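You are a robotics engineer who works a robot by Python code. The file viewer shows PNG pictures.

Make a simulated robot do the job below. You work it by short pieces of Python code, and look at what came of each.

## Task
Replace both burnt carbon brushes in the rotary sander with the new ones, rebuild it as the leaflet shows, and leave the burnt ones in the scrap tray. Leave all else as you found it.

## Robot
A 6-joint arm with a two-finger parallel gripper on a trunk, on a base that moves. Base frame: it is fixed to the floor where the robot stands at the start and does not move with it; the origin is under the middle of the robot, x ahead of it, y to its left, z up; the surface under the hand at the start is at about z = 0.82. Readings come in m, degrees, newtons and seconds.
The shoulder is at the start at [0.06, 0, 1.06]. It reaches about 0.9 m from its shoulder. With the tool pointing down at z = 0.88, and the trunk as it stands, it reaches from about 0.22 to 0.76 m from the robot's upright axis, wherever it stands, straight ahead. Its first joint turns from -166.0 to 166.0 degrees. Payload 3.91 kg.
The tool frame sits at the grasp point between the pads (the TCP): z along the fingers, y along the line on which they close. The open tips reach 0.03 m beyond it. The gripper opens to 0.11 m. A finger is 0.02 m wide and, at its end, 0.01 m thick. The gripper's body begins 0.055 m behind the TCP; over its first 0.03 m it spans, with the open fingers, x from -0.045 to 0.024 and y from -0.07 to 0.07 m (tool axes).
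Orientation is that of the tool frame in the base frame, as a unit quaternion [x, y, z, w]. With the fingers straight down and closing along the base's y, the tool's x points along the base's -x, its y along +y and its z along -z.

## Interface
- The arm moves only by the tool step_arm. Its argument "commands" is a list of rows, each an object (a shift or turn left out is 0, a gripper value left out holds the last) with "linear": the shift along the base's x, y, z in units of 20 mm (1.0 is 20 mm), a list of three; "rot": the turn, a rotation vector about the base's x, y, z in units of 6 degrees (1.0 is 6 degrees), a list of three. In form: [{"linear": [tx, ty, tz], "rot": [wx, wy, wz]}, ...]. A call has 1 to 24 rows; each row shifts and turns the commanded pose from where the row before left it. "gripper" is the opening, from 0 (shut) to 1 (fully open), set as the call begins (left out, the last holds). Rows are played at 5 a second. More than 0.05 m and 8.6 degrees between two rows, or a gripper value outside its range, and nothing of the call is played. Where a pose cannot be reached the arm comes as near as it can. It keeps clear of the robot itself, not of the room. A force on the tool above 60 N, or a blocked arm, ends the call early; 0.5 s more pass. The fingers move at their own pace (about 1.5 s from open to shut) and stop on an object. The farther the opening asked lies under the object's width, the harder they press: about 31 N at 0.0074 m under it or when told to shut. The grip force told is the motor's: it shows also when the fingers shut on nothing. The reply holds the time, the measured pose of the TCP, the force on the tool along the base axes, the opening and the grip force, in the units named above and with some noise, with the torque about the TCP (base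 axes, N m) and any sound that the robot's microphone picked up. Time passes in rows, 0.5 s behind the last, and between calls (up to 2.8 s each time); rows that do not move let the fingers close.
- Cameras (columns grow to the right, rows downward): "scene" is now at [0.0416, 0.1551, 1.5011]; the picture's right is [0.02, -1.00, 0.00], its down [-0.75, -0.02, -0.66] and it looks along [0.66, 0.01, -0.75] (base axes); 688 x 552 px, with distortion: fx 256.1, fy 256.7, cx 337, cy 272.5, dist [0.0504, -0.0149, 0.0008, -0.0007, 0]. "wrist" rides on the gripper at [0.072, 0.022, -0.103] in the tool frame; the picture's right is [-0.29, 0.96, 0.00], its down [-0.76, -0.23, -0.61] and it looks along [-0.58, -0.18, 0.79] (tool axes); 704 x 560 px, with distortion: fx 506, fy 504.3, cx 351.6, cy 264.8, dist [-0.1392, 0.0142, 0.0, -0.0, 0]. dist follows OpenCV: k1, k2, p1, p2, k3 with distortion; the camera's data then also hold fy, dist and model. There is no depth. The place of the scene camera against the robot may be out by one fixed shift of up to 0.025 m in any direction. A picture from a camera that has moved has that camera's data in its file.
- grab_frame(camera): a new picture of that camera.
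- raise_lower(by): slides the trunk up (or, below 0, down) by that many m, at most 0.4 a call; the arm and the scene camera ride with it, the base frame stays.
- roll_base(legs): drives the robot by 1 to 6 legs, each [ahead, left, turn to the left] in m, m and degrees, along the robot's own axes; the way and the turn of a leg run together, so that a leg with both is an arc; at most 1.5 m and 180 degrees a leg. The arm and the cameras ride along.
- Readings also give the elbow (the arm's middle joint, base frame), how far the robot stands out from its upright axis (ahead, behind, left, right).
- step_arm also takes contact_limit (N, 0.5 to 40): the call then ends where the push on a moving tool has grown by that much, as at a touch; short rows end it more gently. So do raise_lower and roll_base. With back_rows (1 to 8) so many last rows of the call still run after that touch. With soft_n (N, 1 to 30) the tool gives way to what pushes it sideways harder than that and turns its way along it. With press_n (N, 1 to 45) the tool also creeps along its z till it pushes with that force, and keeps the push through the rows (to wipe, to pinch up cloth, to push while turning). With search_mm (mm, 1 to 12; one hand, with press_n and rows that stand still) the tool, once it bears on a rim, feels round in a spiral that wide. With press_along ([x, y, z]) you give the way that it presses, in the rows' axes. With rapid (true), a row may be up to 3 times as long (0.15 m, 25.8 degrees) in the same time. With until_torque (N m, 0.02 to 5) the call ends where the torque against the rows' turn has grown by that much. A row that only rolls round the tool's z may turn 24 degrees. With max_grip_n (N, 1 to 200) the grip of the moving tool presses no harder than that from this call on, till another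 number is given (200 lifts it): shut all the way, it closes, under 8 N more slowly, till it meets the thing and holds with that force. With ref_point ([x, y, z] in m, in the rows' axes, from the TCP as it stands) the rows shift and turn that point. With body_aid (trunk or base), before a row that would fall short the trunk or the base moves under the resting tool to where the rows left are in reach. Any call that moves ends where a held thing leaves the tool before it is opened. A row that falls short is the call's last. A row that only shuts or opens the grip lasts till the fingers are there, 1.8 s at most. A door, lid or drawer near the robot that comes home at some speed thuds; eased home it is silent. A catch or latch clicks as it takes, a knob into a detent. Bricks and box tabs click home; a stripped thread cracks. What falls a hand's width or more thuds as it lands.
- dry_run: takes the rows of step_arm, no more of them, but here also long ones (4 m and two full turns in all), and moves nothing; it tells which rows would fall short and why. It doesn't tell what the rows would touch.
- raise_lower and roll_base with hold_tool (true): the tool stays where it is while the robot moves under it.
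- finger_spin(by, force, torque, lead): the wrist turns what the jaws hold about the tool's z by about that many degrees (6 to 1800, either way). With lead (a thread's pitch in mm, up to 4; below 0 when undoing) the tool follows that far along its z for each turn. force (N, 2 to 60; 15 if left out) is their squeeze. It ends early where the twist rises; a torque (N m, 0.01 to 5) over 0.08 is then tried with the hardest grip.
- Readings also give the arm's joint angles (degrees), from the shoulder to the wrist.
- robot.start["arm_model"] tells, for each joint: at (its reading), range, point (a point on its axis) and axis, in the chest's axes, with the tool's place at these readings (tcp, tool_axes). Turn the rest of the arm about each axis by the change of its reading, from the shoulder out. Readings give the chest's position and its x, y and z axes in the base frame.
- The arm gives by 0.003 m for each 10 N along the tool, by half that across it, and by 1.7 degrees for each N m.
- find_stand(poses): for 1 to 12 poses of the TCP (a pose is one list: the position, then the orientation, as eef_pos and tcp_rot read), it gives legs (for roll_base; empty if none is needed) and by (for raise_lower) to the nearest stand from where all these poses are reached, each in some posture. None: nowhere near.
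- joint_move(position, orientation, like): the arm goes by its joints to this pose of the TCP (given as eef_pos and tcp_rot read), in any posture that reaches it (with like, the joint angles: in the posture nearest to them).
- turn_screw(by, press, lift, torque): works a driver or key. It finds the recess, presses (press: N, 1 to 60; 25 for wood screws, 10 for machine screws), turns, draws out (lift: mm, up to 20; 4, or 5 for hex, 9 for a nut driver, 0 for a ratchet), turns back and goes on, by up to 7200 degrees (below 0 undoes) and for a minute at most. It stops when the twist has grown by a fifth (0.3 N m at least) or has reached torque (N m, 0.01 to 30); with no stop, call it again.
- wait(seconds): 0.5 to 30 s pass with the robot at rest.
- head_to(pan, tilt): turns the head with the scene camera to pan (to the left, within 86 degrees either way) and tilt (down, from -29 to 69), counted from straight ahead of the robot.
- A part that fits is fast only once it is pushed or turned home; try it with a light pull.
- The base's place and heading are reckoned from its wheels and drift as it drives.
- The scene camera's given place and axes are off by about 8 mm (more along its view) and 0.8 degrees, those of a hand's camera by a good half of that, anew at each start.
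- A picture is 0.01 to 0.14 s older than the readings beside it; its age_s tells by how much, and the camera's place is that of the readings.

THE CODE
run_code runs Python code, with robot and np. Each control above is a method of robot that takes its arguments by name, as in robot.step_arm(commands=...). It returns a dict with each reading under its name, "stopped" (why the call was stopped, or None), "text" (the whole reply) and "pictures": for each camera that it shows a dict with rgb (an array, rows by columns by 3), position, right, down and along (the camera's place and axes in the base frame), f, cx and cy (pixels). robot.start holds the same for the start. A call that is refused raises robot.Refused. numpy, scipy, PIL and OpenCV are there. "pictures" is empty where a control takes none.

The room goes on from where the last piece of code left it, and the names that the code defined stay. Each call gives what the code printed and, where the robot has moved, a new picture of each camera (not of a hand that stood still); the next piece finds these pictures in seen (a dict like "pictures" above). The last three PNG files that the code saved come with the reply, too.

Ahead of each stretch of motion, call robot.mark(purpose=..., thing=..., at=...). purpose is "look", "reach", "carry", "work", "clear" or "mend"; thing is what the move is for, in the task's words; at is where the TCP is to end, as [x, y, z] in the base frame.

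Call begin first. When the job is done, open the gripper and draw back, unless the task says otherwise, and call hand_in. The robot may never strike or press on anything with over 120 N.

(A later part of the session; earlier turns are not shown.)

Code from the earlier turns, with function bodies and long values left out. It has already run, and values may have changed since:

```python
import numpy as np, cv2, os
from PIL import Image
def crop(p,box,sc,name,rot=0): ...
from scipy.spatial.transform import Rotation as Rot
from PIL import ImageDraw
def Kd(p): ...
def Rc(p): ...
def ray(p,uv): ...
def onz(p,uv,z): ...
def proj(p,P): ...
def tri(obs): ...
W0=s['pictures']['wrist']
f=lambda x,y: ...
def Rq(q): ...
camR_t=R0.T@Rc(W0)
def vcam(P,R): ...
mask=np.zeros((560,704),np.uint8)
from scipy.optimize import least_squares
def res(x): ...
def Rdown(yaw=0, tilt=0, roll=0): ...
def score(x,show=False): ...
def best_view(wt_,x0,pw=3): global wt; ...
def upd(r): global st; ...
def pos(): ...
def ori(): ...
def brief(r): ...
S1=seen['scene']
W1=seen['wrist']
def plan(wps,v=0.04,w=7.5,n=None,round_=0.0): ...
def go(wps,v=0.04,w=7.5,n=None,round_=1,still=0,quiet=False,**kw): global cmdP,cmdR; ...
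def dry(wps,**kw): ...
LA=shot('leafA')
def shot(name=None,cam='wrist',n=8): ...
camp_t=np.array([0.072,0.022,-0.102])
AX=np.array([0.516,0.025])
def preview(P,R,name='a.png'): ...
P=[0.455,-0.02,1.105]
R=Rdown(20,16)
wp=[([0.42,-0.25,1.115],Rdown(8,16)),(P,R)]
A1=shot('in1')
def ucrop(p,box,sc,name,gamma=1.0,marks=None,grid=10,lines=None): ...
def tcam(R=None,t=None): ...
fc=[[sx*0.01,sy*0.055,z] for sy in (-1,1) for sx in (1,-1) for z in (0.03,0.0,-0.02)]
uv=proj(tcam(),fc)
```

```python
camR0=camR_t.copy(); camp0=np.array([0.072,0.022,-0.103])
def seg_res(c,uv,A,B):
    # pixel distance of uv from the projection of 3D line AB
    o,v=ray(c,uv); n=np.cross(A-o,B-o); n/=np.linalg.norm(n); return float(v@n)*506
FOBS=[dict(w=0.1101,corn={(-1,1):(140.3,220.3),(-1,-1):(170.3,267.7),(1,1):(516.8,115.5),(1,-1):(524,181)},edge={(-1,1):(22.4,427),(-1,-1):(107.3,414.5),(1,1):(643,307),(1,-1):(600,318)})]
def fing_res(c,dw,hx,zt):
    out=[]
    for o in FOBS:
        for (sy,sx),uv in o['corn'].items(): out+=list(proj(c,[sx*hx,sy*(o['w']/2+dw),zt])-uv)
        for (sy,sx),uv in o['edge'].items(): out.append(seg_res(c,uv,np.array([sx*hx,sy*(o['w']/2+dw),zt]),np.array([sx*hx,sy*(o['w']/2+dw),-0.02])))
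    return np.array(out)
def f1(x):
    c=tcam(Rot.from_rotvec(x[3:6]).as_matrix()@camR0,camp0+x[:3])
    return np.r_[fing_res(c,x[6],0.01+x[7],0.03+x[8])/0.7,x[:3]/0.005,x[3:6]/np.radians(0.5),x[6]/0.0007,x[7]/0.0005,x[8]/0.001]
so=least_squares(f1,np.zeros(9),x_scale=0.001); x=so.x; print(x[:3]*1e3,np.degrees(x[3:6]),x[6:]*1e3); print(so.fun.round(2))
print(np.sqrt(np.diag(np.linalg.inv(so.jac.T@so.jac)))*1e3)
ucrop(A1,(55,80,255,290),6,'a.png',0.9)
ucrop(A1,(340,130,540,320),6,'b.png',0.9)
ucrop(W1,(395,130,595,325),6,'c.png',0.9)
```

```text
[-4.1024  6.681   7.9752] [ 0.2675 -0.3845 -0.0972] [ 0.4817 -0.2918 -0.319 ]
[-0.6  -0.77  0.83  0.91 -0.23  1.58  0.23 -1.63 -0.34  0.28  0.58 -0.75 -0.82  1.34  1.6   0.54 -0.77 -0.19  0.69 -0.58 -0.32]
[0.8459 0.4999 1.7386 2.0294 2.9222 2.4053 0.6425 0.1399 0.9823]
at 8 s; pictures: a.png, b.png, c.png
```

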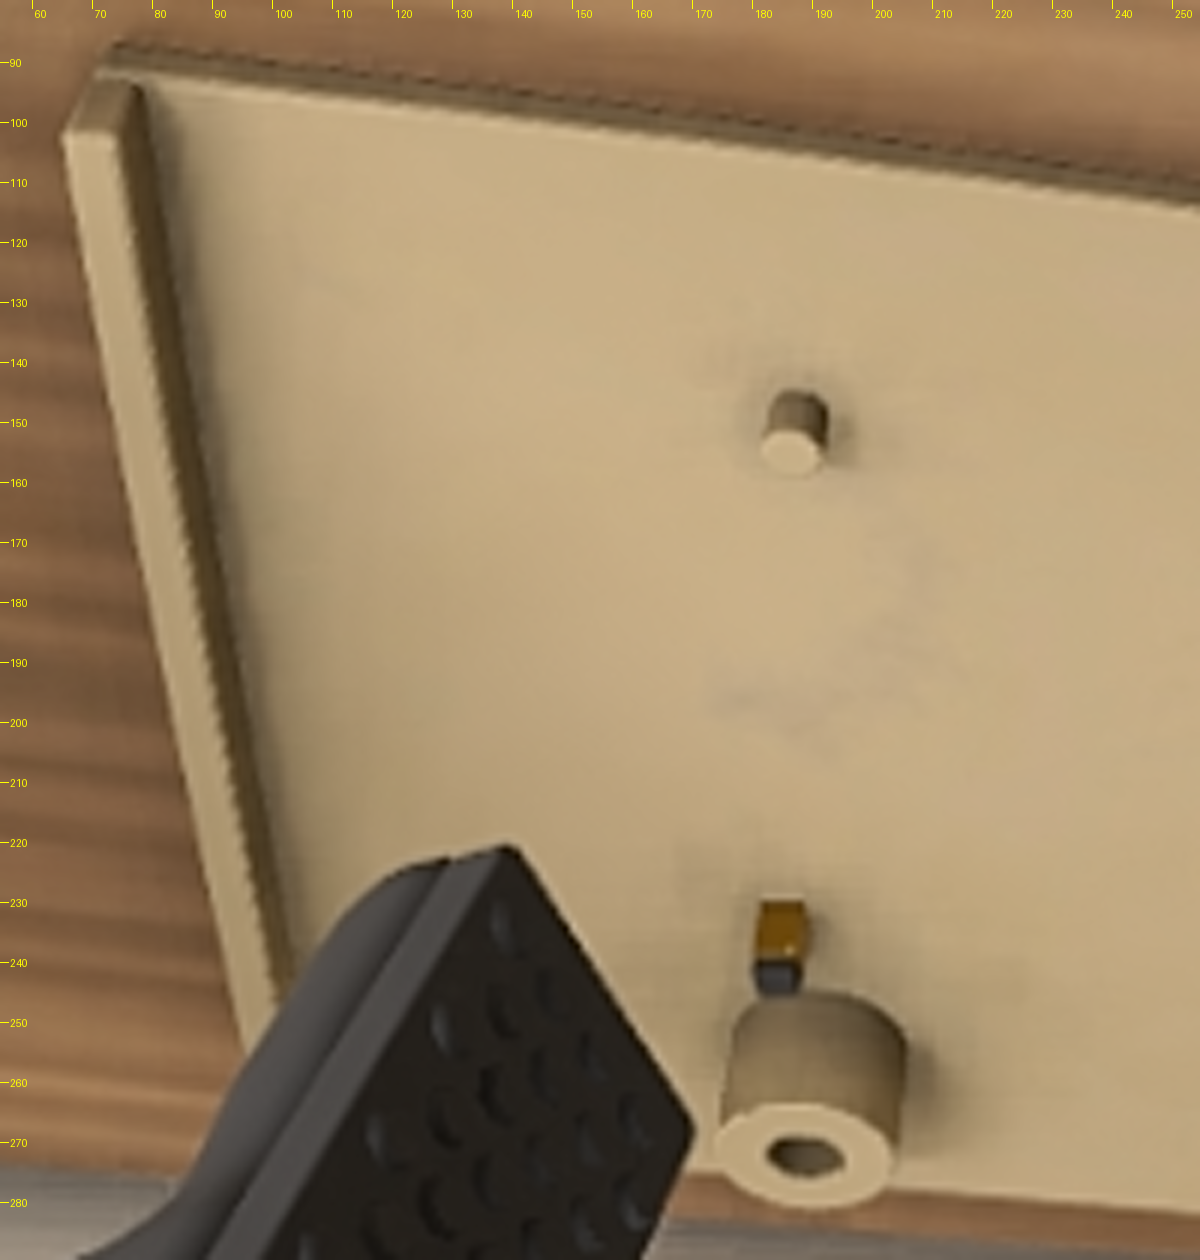

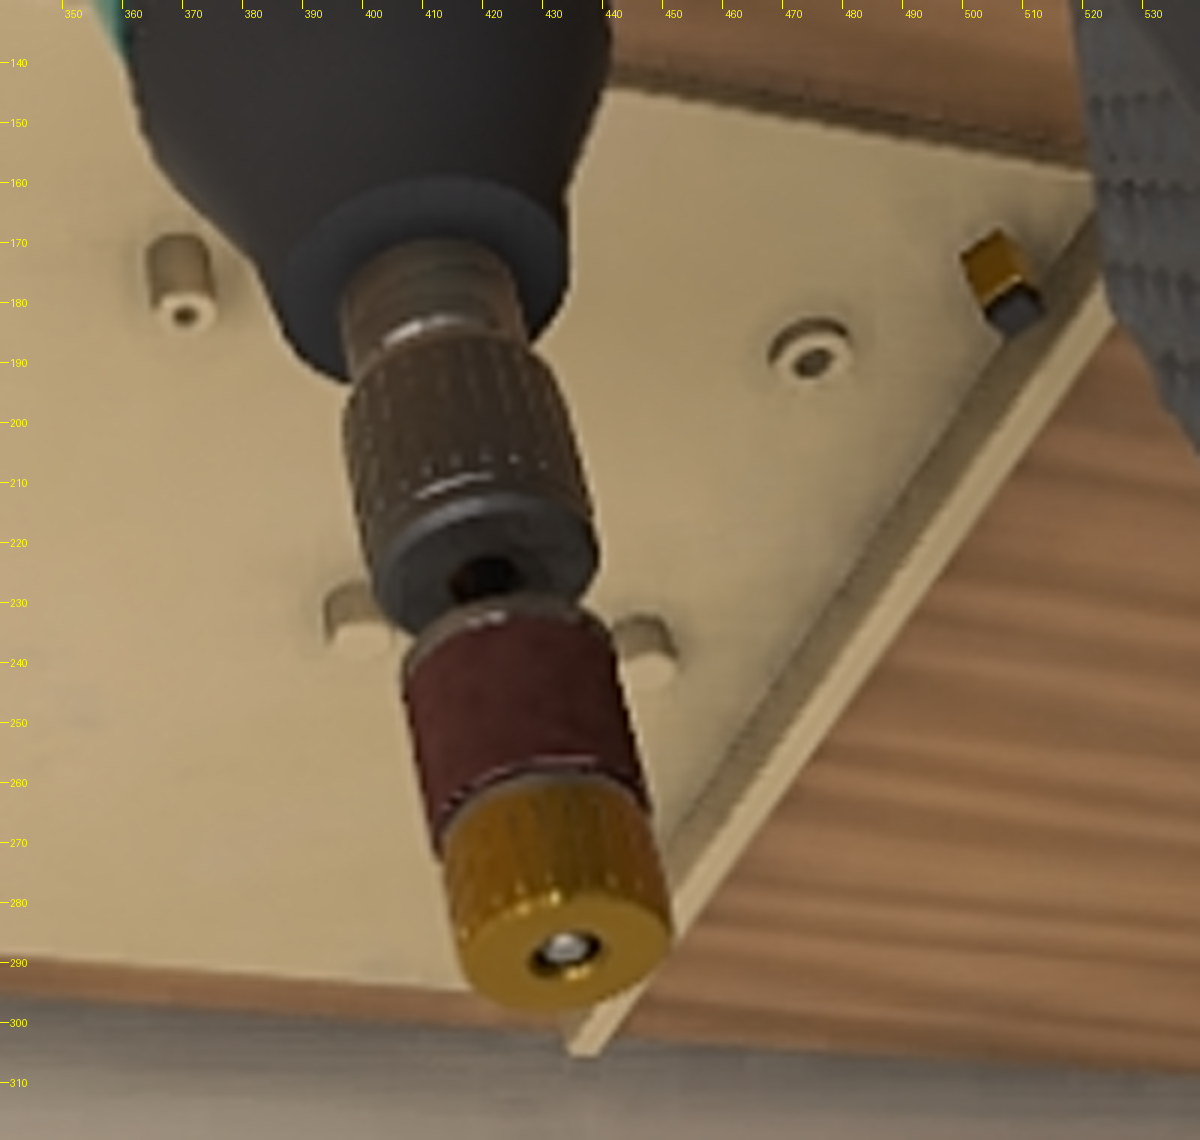

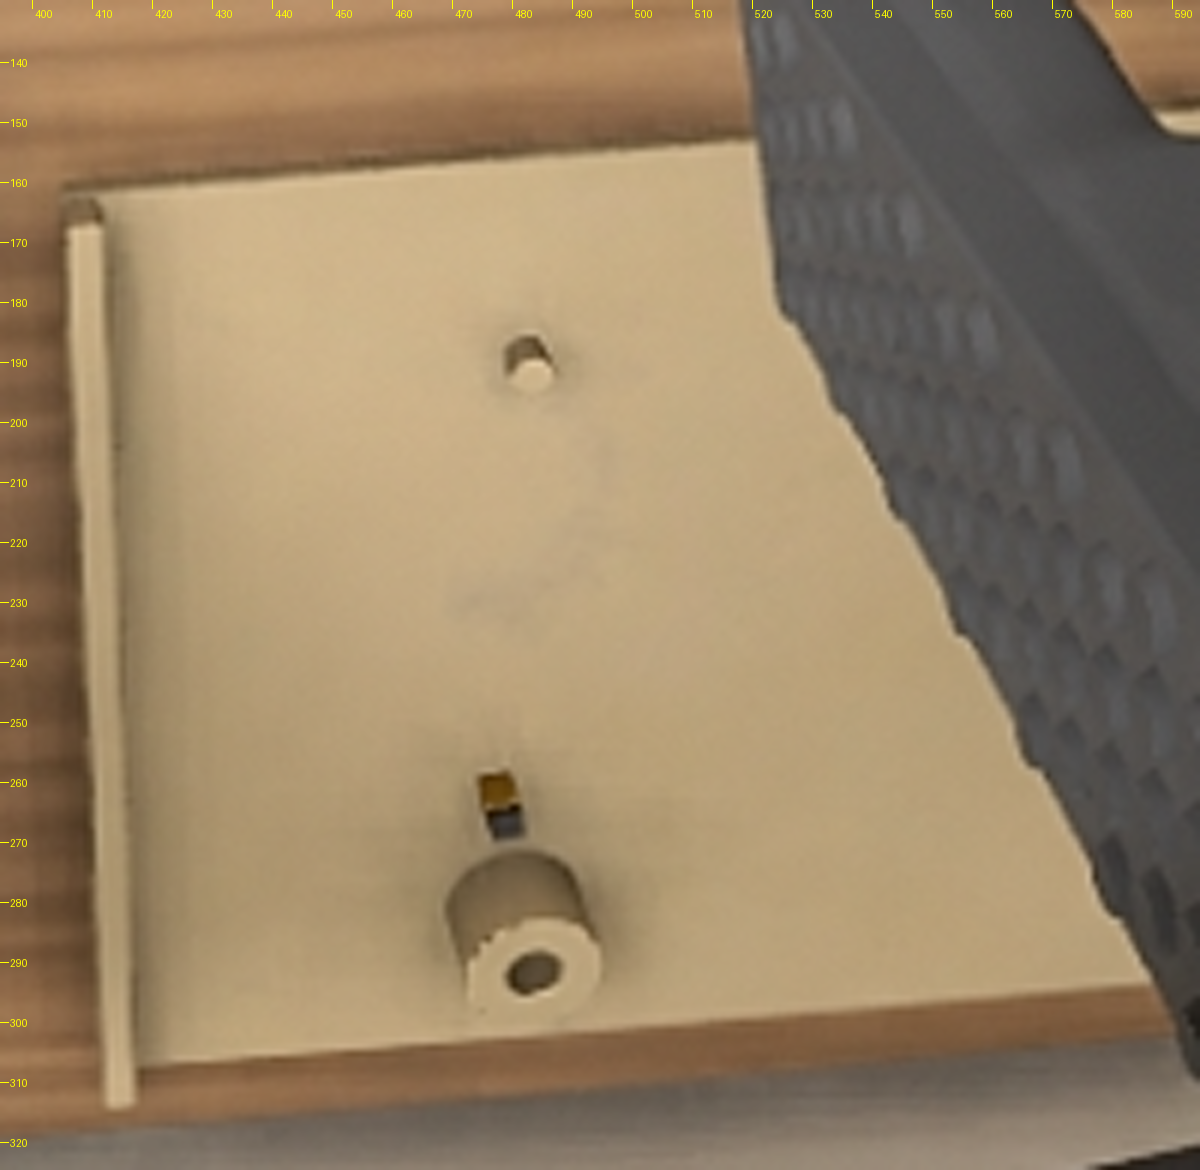

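```python
HE_R=Rot.from_rotvec(x[3:6]).as_matrix()@camR0; HE_t=camp0+x[:3]
def cam(p,dP=0):
    C=p['cmdR']@HE_R; d=dict(p); d.update(position=p['cmdP']+dP+p['cmdR']@HE_t,right=C[:,0],down=C[:,1],along=C[:,2]); return d
def vcam(P,R):
    C=R@HE_R; d=dict(W0); d.update(position=np.array(P)+R@HE_t,right=C[:,0],down=C[:,1],along=C[:,2]); return d
W0=dict(W0);W0['cmdP']=np.array([0.3346,-0.2141,1.2831]);W0['cmdR']=Rq([0,1,0,0])
W1=dict(W1);W1['cmdP']=np.array([0.3746,-0.2141,1.2831]);W1['cmdR']=Rq([0,1,0,0])
for n,a,b in [('holder',(188.8,272.2),(483.6,291.6)),('p5',(186.5,155.2),(483.3,192.2)),('rimNR',(69.5,101.5),(408.8,167.2)),('b2top',(184,243.5),(479.2,268)),('p3',(474.8,190),(692,175.5))]:
    print(n,tri([(cam(A1),a),(cam(W1),b)]))
# sander axis: top of nut in A1 with scene views
print('nut top',tri([(cam(A1),(433.5,288.2)),(S1,(395.5,257))]))
ucrop(W1,(500,0,704,190),6,'a.png',0.8)
ucrop(A1,(230,0,510,200),5,'b.png',0.8)
```

```text
holder (array([ 0.791 , -0.1431,  0.8582]), [0.0008886650997940619, 0.000888665099794113])
p5 (array([ 0.6448, -0.1203,  0.8424]), [0.0012058258586140243, 0.0012058258586140499])
rimNR (array([ 0.5855, -0.2005,  0.8444]), [0.0013255035056639413, 0.001325503505664])
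b2top (array([ 0.7566, -0.1426,  0.8476]), [0.0007130295722376504, 0.0007130295722376553])
p3 (array([0.6884, 0.1418, 0.8452]), [0.000730700938791952, 0.0007307009387919836])
nut top (array([0.5103, 0.0257, 1.0724]), [0.00322432948794201, 0.0032243294879420294])
at 8 s; pictures: a.png, b.png
```

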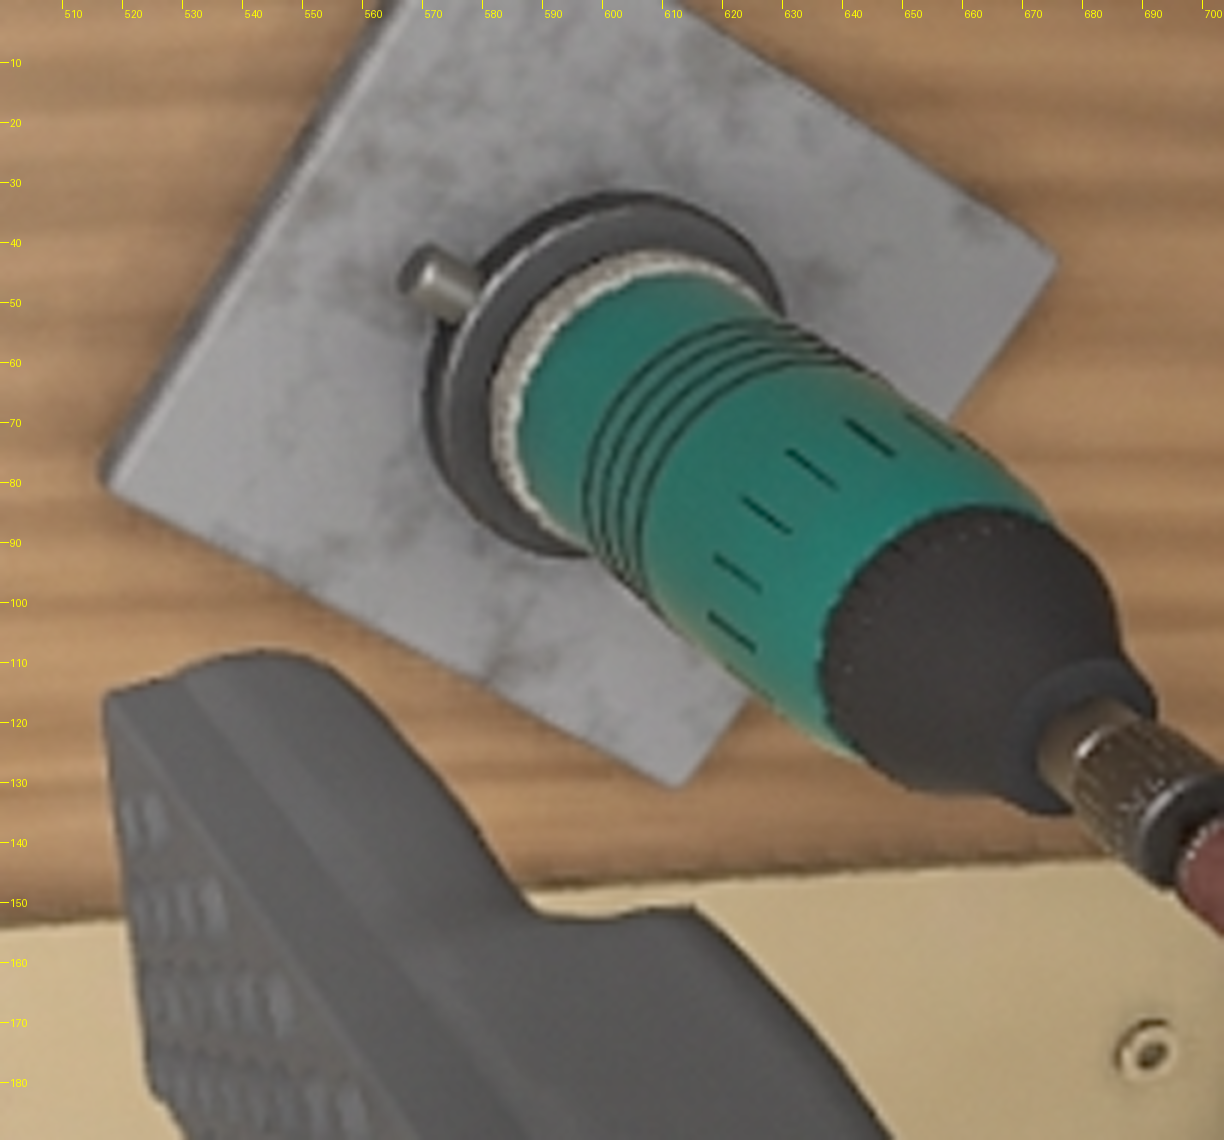

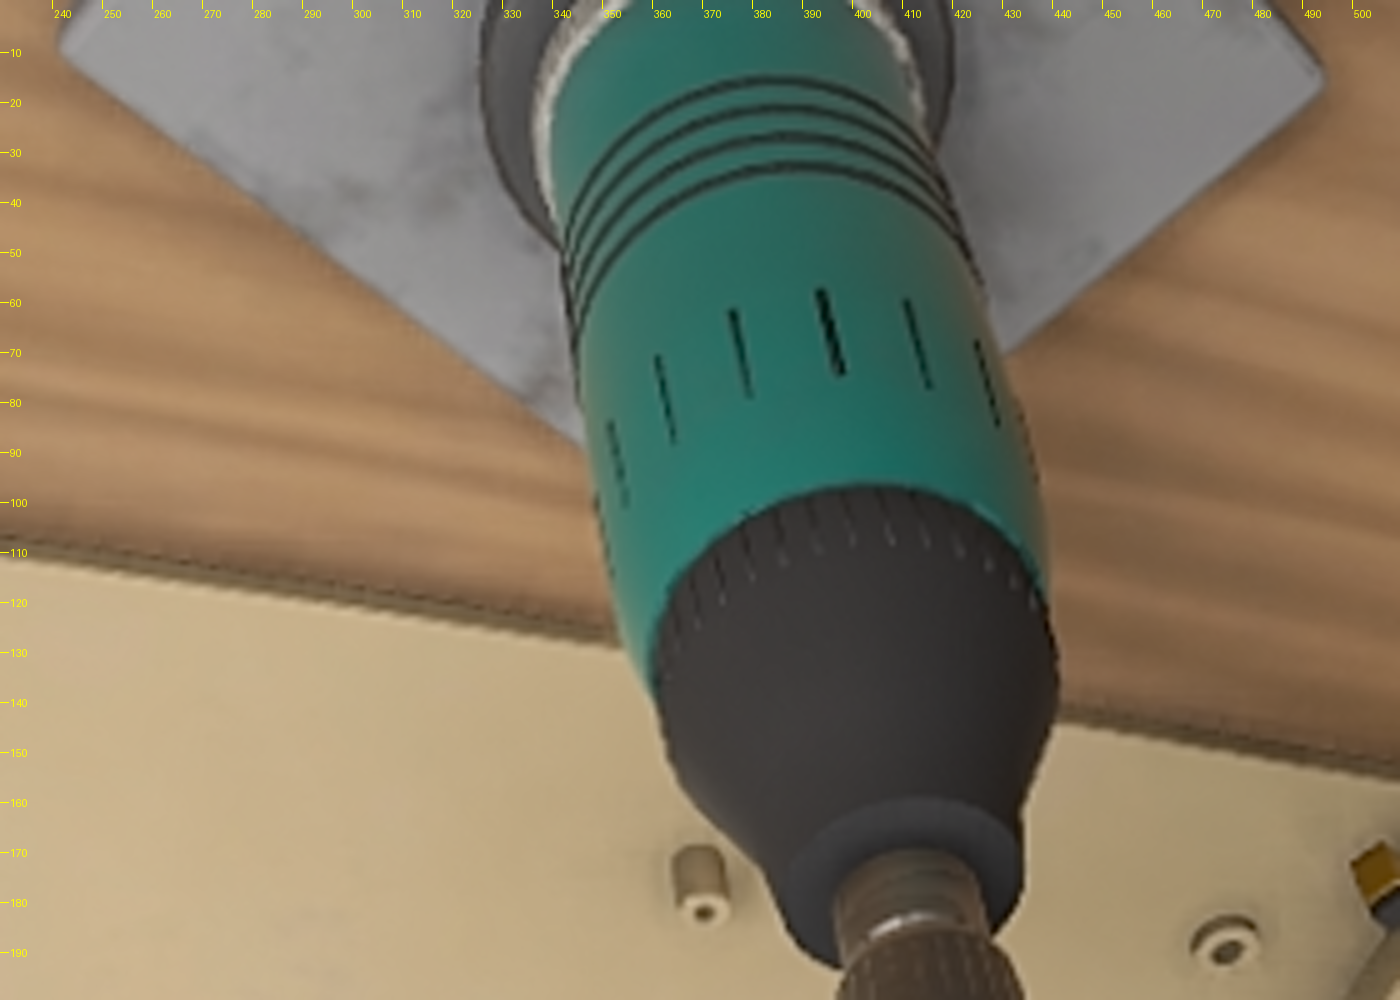

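```python
for n,a,b in [('conetop',(411,177),(680,122.5)),('plateR',(241,9.5),(518,81)),('plateL',(494.5,16),(675.7,43.5)),('ventlo',(393.8,57.5),(641,69.7)),('venthi',(398,74.5),(648.5,75.5))]:
    print(n,tri([(cam(A1),a),(cam(W1),b)]))
def onaxis(c,uv,ax):
    o,v=ray(c,uv); t=((np.array(ax[:2])-o[:2])@v[:2])/(v[:2]@v[:2]); X=o+t*v; return X
X,_=tri([(cam(A1),(411,177)),(cam(W1),(680,122.5))])
for uv in [(433.5,288.2),(420.5,225),(411,177)]: print(onaxis(cam(A1),uv,X))
```

```text
conetop (array([0.5171, 0.0266, 1.0094]), [1.2902835609625975e-05, 1.2902835609565067e-05])
plateR (array([ 0.5185, -0.0628,  0.8397]), [0.0011258249165933389, 0.001125824916593255])
plateL (array([0.5135, 0.1102, 0.8488]), [0.0004779484461145772, 0.0004779484461146704])
ventlo (array([0.4928, 0.0236, 0.9459]), [0.0006191368800145115, 0.0006191368800145659])
venthi (array([0.4937, 0.0238, 0.9601]), [0.0007989852851116117, 0.0007989852851114333])
[0.5173 0.0261 1.0713]
[0.5172 0.0262 1.0388]
[0.5171 0.0266 1.0094]
at 8 s; pictures: none, as the robot has not moved
```

```python
AX=np.array([0.517,0.0263]); RD=Rdown(0,0)
P=[*AX,1.115]
robot.mark(purpose='reach',thing='sanding drum on its mandrel',at=P)
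r=go([([0.485,0.003,1.122],Rdown(9,8)),(P,RD)],v=0.015,w=4,gripper=0.25,still=2)
A2=shot('pre1')
ucrop(A2,(220,20,480,330),4,'a.png',0.75)
```

```text
time=10.5 | eef_pos=[0.5174, 0.0272, 1.1138] | tcp_rot=[0.001, 1.0, -0.003, 0.0] | ft_force=[0.0, 0.2, 0.1] | ft_torque=[0.04, 0.0, 0.02] | width=0.0273 | grasp_force=0.0 | chest z 1.0601 | STOP: None {'mean force': [0.08, 0.28, 0.17], "joints allow a turn about the tool's z of": [160.0, -170.0]}
   meas-cmd mm [ 0.4  0.9 -1.2] deg [-0.34  0.   -0.11]
at 11 s; pictures: scene, wrist, a.png
```

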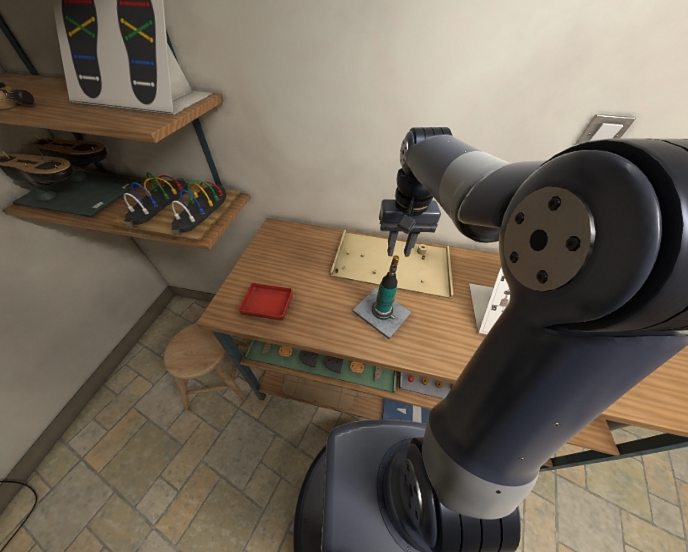

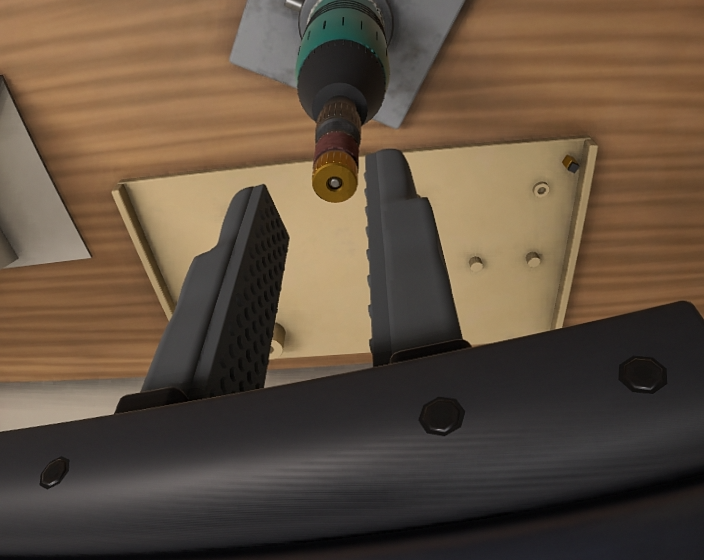

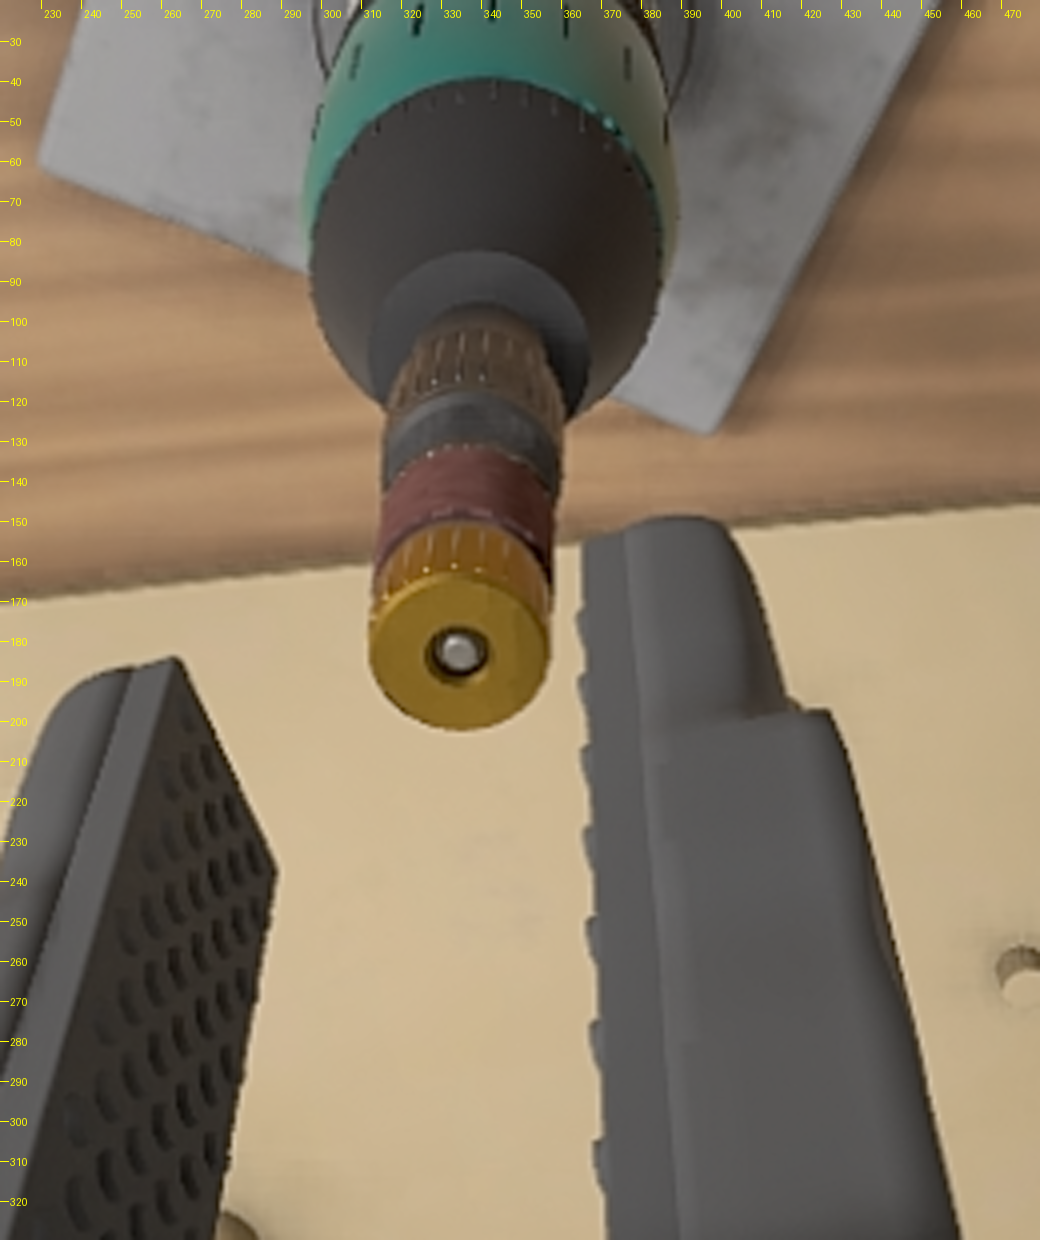

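```python
ucrop(A2,(450,120,620,290),7,'a.png',0.9)
ucrop(A2,(80,165,300,425),4,'b.png',0.6)
ucrop(A2,(340,140,480,380),4,'c.png',0.6)
```

```text
at 11 s; pictures: a.png, b.png, c.png
```

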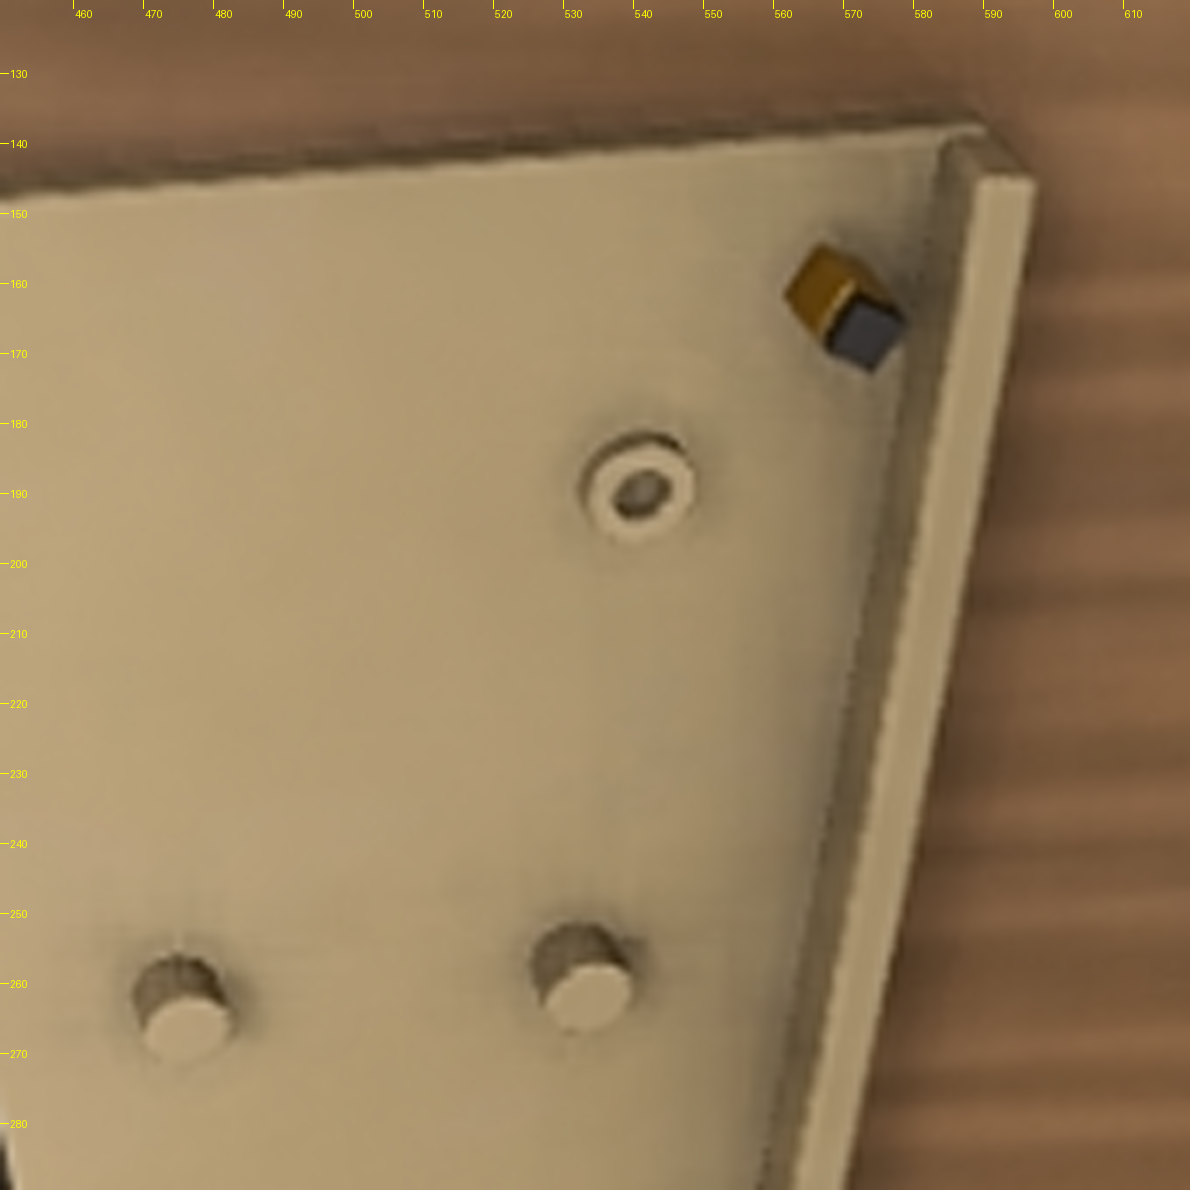

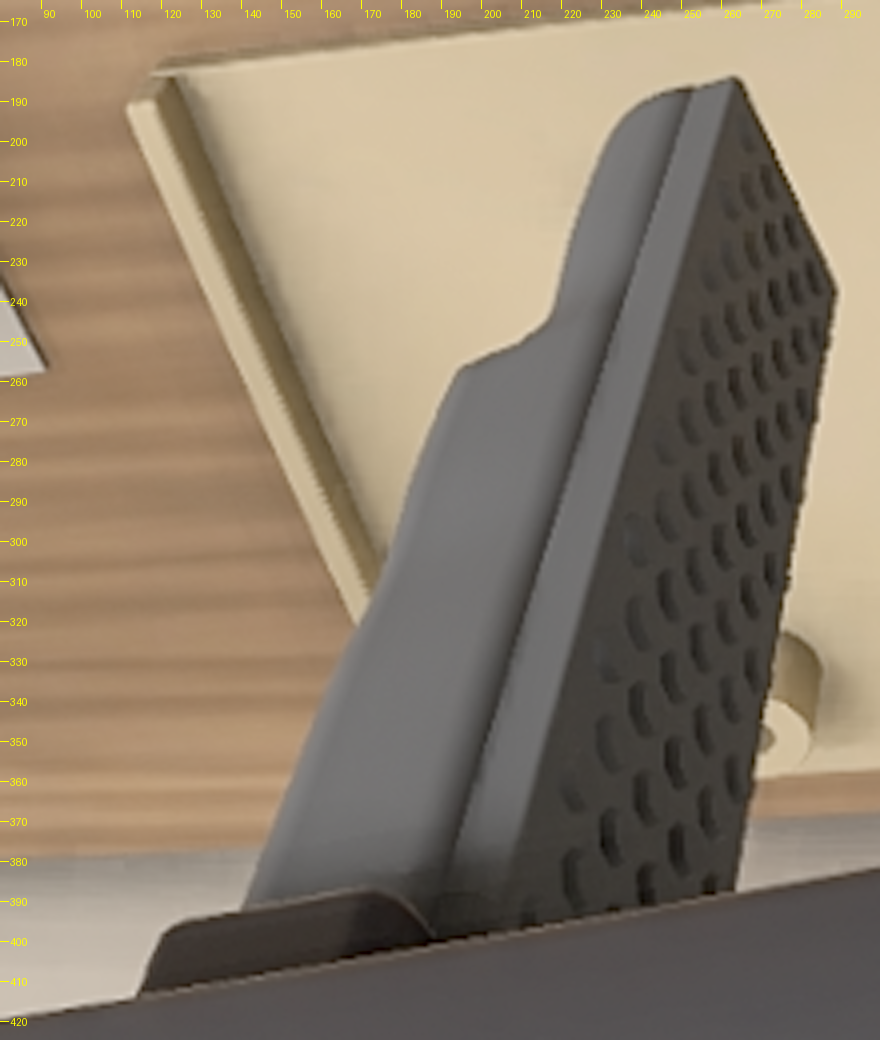

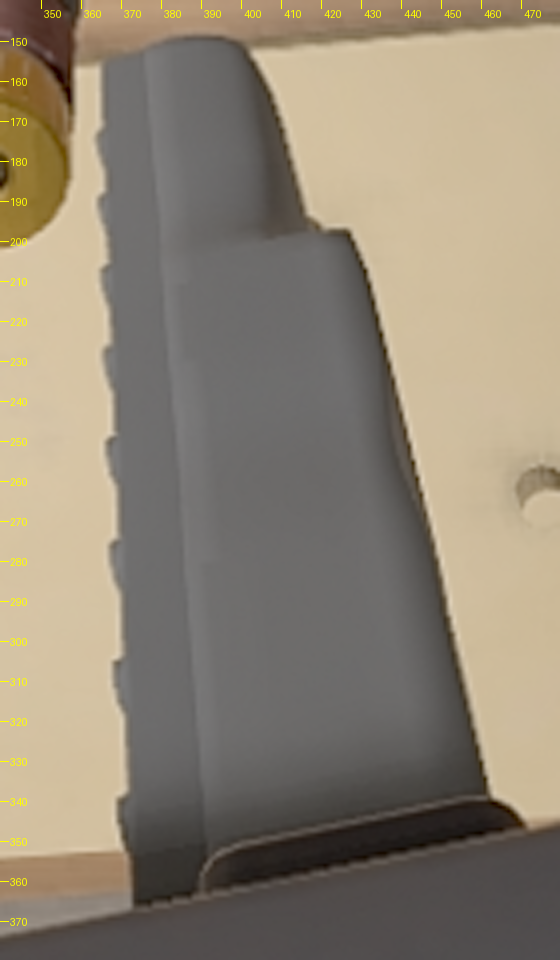

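```python
FOBS.append(dict(w=0.0275,corn={(-1,1):(264.2,183.6),(-1,-1):(289.0,237.6),(1,1):(365.2,155.2)},edge={(-1,1):(202.3,397.5),(-1,-1):(263.3,387),(1,1):(372.8,366)}))
VW={'W0':W0,'W1':W1,'A1':A1,'A2':A2}
OBS={
'holder':{'A1':(188.8,272.2),'W1':(483.6,291.6),'W0':(487.3,311.5)},
'p5':{'A1':(186.5,155.2),'W1':(483.3,192.2)},
'rimNR':{'A1':(69.5,101.5),'W1':(408.8,167.2),'A2':(114.6,190.2)},
'b2':{'A1':(184,243.5),'W1':(479.2,268)},
'p3':{'A1':(474.8,190),'W1':(692,175.5),'A2':(541.2,190.0)},
'b1':{'A1':(508.2,182.8),'A2':(573.4,167.6)},
'p1':{'A1':(447.3,241.3),'A2':(533.4,262.0)},
'p2':{'A1':(399.8,236.2),'A2':(476.3,266.6)},
'nut':{'A1':(433.5,288.2),'A2':(334.2,182.3)},
'cone':{'A1':(411,177),'W1':(680,122.5),'A2':(339.3,108)},
'plateR':{'A1':(241,9.5),'W1':(518,81),'A2':(229,61.3)},
'plateL':{'A1':(494.5,16),'W1':(675.7,43.5)},
'plateF':{'W1':(612.3,131.3),'A2':(397.3,129)},
}
def bundle(verbose=True,sp=0.0005,sr=0.15):
    global HE_R,HE_t,PTS,FG,DV
    names=list(OBS); vs=list(VW)
    X0=np.array([tri([(cam(VW[v]),uv) for v,uv in OBS[n].items()])[0] for n in names])
    def unpack(x):
        R=Rot.from_rotvec(x[3:6]).as_matrix()@camR0;t=camp0+x[:3]
        d=x[9:9+6*len(vs)].reshape(-1,6); X=X0+x[9+6*len(vs):].reshape(-1,3); return R,t,d,X
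    def f(x):
        R,t,d,X=unpack(x); cs={}
        for i,v in enumerate(vs):
            Rt=Rot.from_rotvec(d[i,3:]).as_matrix()@VW[v]['cmdR']; cs[v]=tcam(Rt@R,VW[v]['cmdP']+d[i,:3]+Rt@t)
        out=[fing_res(tcam(R,t),x[6],0.01+x[7],0.03+x[8])/0.6,x[:3]/0.006,x[3:6]/np.radians(0.5),[x[6]/0.0007,x[7]/0.0005,x[8]/0.0005]]
        for i,v in enumerate(vs): out+= [d[i,:3]/(0.003 if v=='W0' else sp),d[i,3:]/np.radians(sr)]
        for j,n in enumerate(names):
            for v,uv in OBS[n].items(): out.append((proj(cs[v],X[j])-uv)/0.5)
        ix=names.index
        out.append((X[ix('nut'),:2]-X[ix('cone'),:2])/0.0004)
        out.append([(X[ix('plateR'),2]-X[ix('plateL'),2])/0.0005,(X[ix('plateR'),2]-X[ix('plateF'),2])/0.0005,(X[ix('b1'),2]-X[ix('b2'),2])/0.0005])
        return np.concatenate([np.ravel(o) for o in out])
    so=least_squares(f,np.zeros(9+6*len(vs)+3*len(names)),x_scale=0.001,loss='soft_l1',f_scale=2)
    HE_R,HE_t,d,X=unpack(so.x); PTS=dict(zip(names,X)); FG=so.x[6:9]; DV=dict(zip(vs,d))
    sd=np.sqrt(np.diag(np.linalg.inv(so.jac.T@so.jac)))
    if verbose:
        print('HE',so.x[:3]*1e3,np.degrees(so.x[3:6]),'sd',sd[:3]*1e3,np.degrees(sd[3:6]),'fing',FG*1e3,'rms',so.fun.std())
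        for i,v in enumerate(vs): print(v,(d[i,:3]*1e3).round(2),np.degrees(d[i,3:]).round(2))
        for j,n in enumerate(names): print(n,X[j],(sd[9+6*len(vs)+3*j:][:3]*1e3).round(1))
    return so
so=bundle(); print(so.fun[:21].round(1))
```

```text
HE [-3.4647  7.5712  7.2539] [ 0.4145 -0.4898  0.1149] sd [0.2358 0.1915 0.6333] [0.0662 0.1185 0.087 ] fing [ 1.089  -0.1937 -0.0869] rms 0.6002669282379528
W0 [ 0.57 -0.04  0.57] [ 0.   -0.02 -0.  ]
W1 [ 0.09 -0.01 -0.03] [-0.04 -0.09  0.04]
A1 [-0.19 -0.07  0.3 ] [0.13 0.16 0.07]
A2 [ 0.09  0.08 -0.28] [-0.09 -0.18 -0.16]
holder [ 0.7973 -0.1453  0.8539] [2.8 1.1 2.8]
p5 [ 0.6493 -0.1218  0.8375] [2.  0.9 2.5]
rimNR [ 0.5879 -0.2026  0.841 ] [1.4 1.  2. ]
b2 [ 0.7621 -0.1447  0.8433] [2.4 1.1 2.6]
p3 [0.7003 0.148  0.833 ] [2.5 1.6 3.3]
b1 [0.6797 0.1737 0.8433] [2.  1.6 2.6]
p1 [0.7748 0.134  0.8375] [3.9 1.7 4.1]
p2 [0.7653 0.0802 0.8367] [3.5 1.3 3.7]
nut [0.5206 0.0274 1.0695] [0.7 0.4 0.9]
cone [0.5203 0.0277 1.0062] [0.7 0.5 1.1]
plateR [ 0.5217 -0.0631  0.8333] [1.1 0.7 2.1]
plateL [0.5211 0.1175 0.8333] [1.2 1.2 2.1]
plateF [0.611  0.0416 0.8332] [1.4 0.9 2.1]
[-1.1 -0.7  1.   1.1 -0.2  0.3  0.8 -3.2 -0.6  0.2 -0.2 -0.8 -0.3 -0.2  0.1  0.3 -0.1  0.3  1.1 -0.5  0.2]
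at 11 s; pictures: none, as the robot has not moved
```

```python
from scipy.ndimage import map_coordinates, gaussian_filter
def camv(v):
    p=VW[v]; d=DV[v]; Rt=Rot.from_rotvec(d[3:]).as_matrix()@p['cmdR']; C=Rt@HE_R
    q=dict(p); q.update(position=p['cmdP']+d[:3]+Rt@HE_t,right=C[:,0],down=C[:,1],along=C[:,2]); return q
def circ(X,r,a0=0,a1=360,n=60):
    a=np.radians(np.linspace(a0,a1,n)); return np.array(X)+r*np.c_[np.cos(a),np.sin(a),0*a]
def zr(c,uv,ax,r):
    """height where the pixel's ray meets the near side of the cylinder"""
    o,v=ray(c,uv); d=o[:2]-ax; A=v[:2]@v[:2];B=2*d@v[:2];C=d@d-r*r; D=B*B-4*A*C
    t=(-B-np.sqrt(max(D,0)))/(2*A); return (o+t*v)[2]
def sil(c,uvL,uvR,ax):
    """radius from silhouette pixels, and lateral offset"""
    out=[]
    for uv in (uvL,uvR):
        o,v=ray(c,uv); h=v[:2]/np.linalg.norm(v[:2]); d=np.array(ax)-o[:2]; out.append(h[0]*d[1]-h[1]*d[0])
    return abs(out[0]-out[1])*1e3,(out[0]+out[1])/2*1e3
AX=np.array([0.5204,0.0275]); c1=camv('A1')
print('nut',sil(c1,(414.3,279),(449.8,275),AX),'sleeve',sil(c1,(408.8,255),(444.7,250),AX),'cnut',sil(c1,(398.3,213),(437.2,209),AX),'spindle',sil(c1,(396.6,183),(426.7,180),AX),'conetop',sil(c1,(386.6,180),(434.5,172),AX),'conebase',sil(c1,(360.3,138),(441.3,131),AX),'housing',sil(c1,(346,80),(431,72),AX))
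for n,uv,r_ in [('nut top',(432,278.3),.0065),('nut bottom',(429,260),.0065),('sleeve top',(428.5,256),.007),('sleeve bot',(424,232),.007),('flange bot',(423,229),.007),('cnut top',(419,213.5),.007),('cnut bot',(415,185),.0079),('spindle bot',(412,169.5),.0066),('cone top',(411,159),.0107),('cone bot',(400,96.7),.0205)]:
    print(n,round(zr(c1,uv,AX,r_),4))
L=[proj(c1,circ([*AX,z],r_)) for z,r_ in [(1.0695,.0065),(1.0062,.0108),(1.0365,.0075)]]
ucrop(A1,(375,150,465,305),8,'a.png',0.6,lines=L)
```

```text
nut (np.float64(14.206217656671093), np.float64(-0.11021496331905731)) sleeve (np.float64(14.972525374685457), np.float64(-0.07395892228280118)) cnut (np.float64(17.187702445528004), np.float64(-0.025811008442420957)) spindle (np.float64(13.982388615410603), np.float64(-0.2021163537271574)) conetop (np.float64(22.770844188784256), np.float64(-0.21911273993698369)) conebase (np.float64(40.82997762813574), np.float64(0.31971148668746496)) housing (np.float64(48.647807722186855), np.float64(-0.06676523679256287))
nut top 1.0692
nut bottom 1.0603
sleeve top 1.0587
sleeve bot 1.0462
flange bot 1.0445
cnut top 1.0357
cnut bot 1.0194
spindle bot 1.0079
cone top 1.0053
cone bot 0.9704
at 11 s; pictures: a.png
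```

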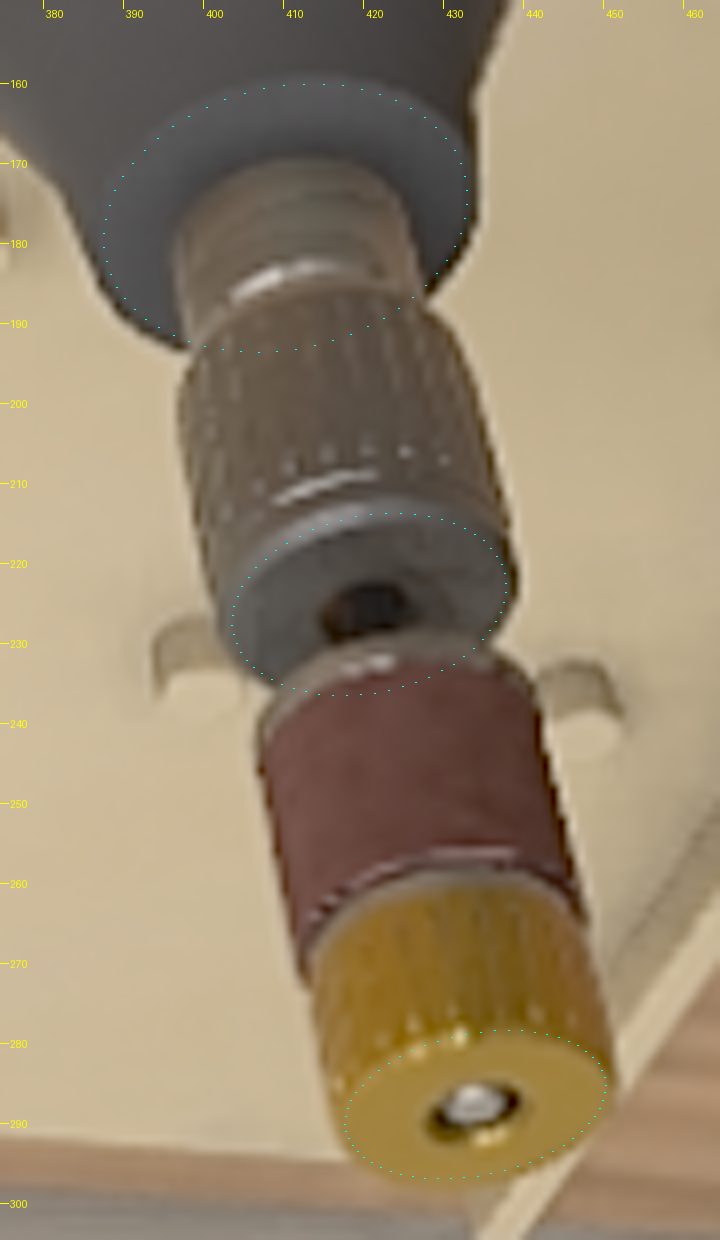

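```python
P=[*AX,1.072]
robot.mark(purpose='reach',thing='mandrel with its sanding drum',at=P)
r=go([([*AX,1.10],RD),(P,RD)],v=0.012,still=2)
A3=shot('g1')
c=cam(A3)
L=[proj(c,circ([*AX,z],r_)) for z,r_ in [(1.0695,.007),(1.0062,.0113),(1.0365,.0075)]]
ucrop(A3,(220,60,440,330),4,'a.png',0.7,lines=L)
```

```text
time=12.0 | eef_pos=[0.5203, 0.0288, 1.0724] | tcp_rot=[0.001, 1.0, -0.003, 0.0] | ft_force=[-0.5, 0.7, 0.4] | ft_torque=[-0.03, 0.0, 0.01] | width=0.0273 | grasp_force=0.0 | chest z 1.0601 | STOP: None {'mean force': [0.32, 0.14, -0.23], "joints allow a turn about the tool's z of": [160.0, -170.0]}
   meas-cmd mm [-0.1  1.3  0.4] deg [-0.34  0.   -0.11]
at 12 s; pictures: scene, wrist, a.png
```

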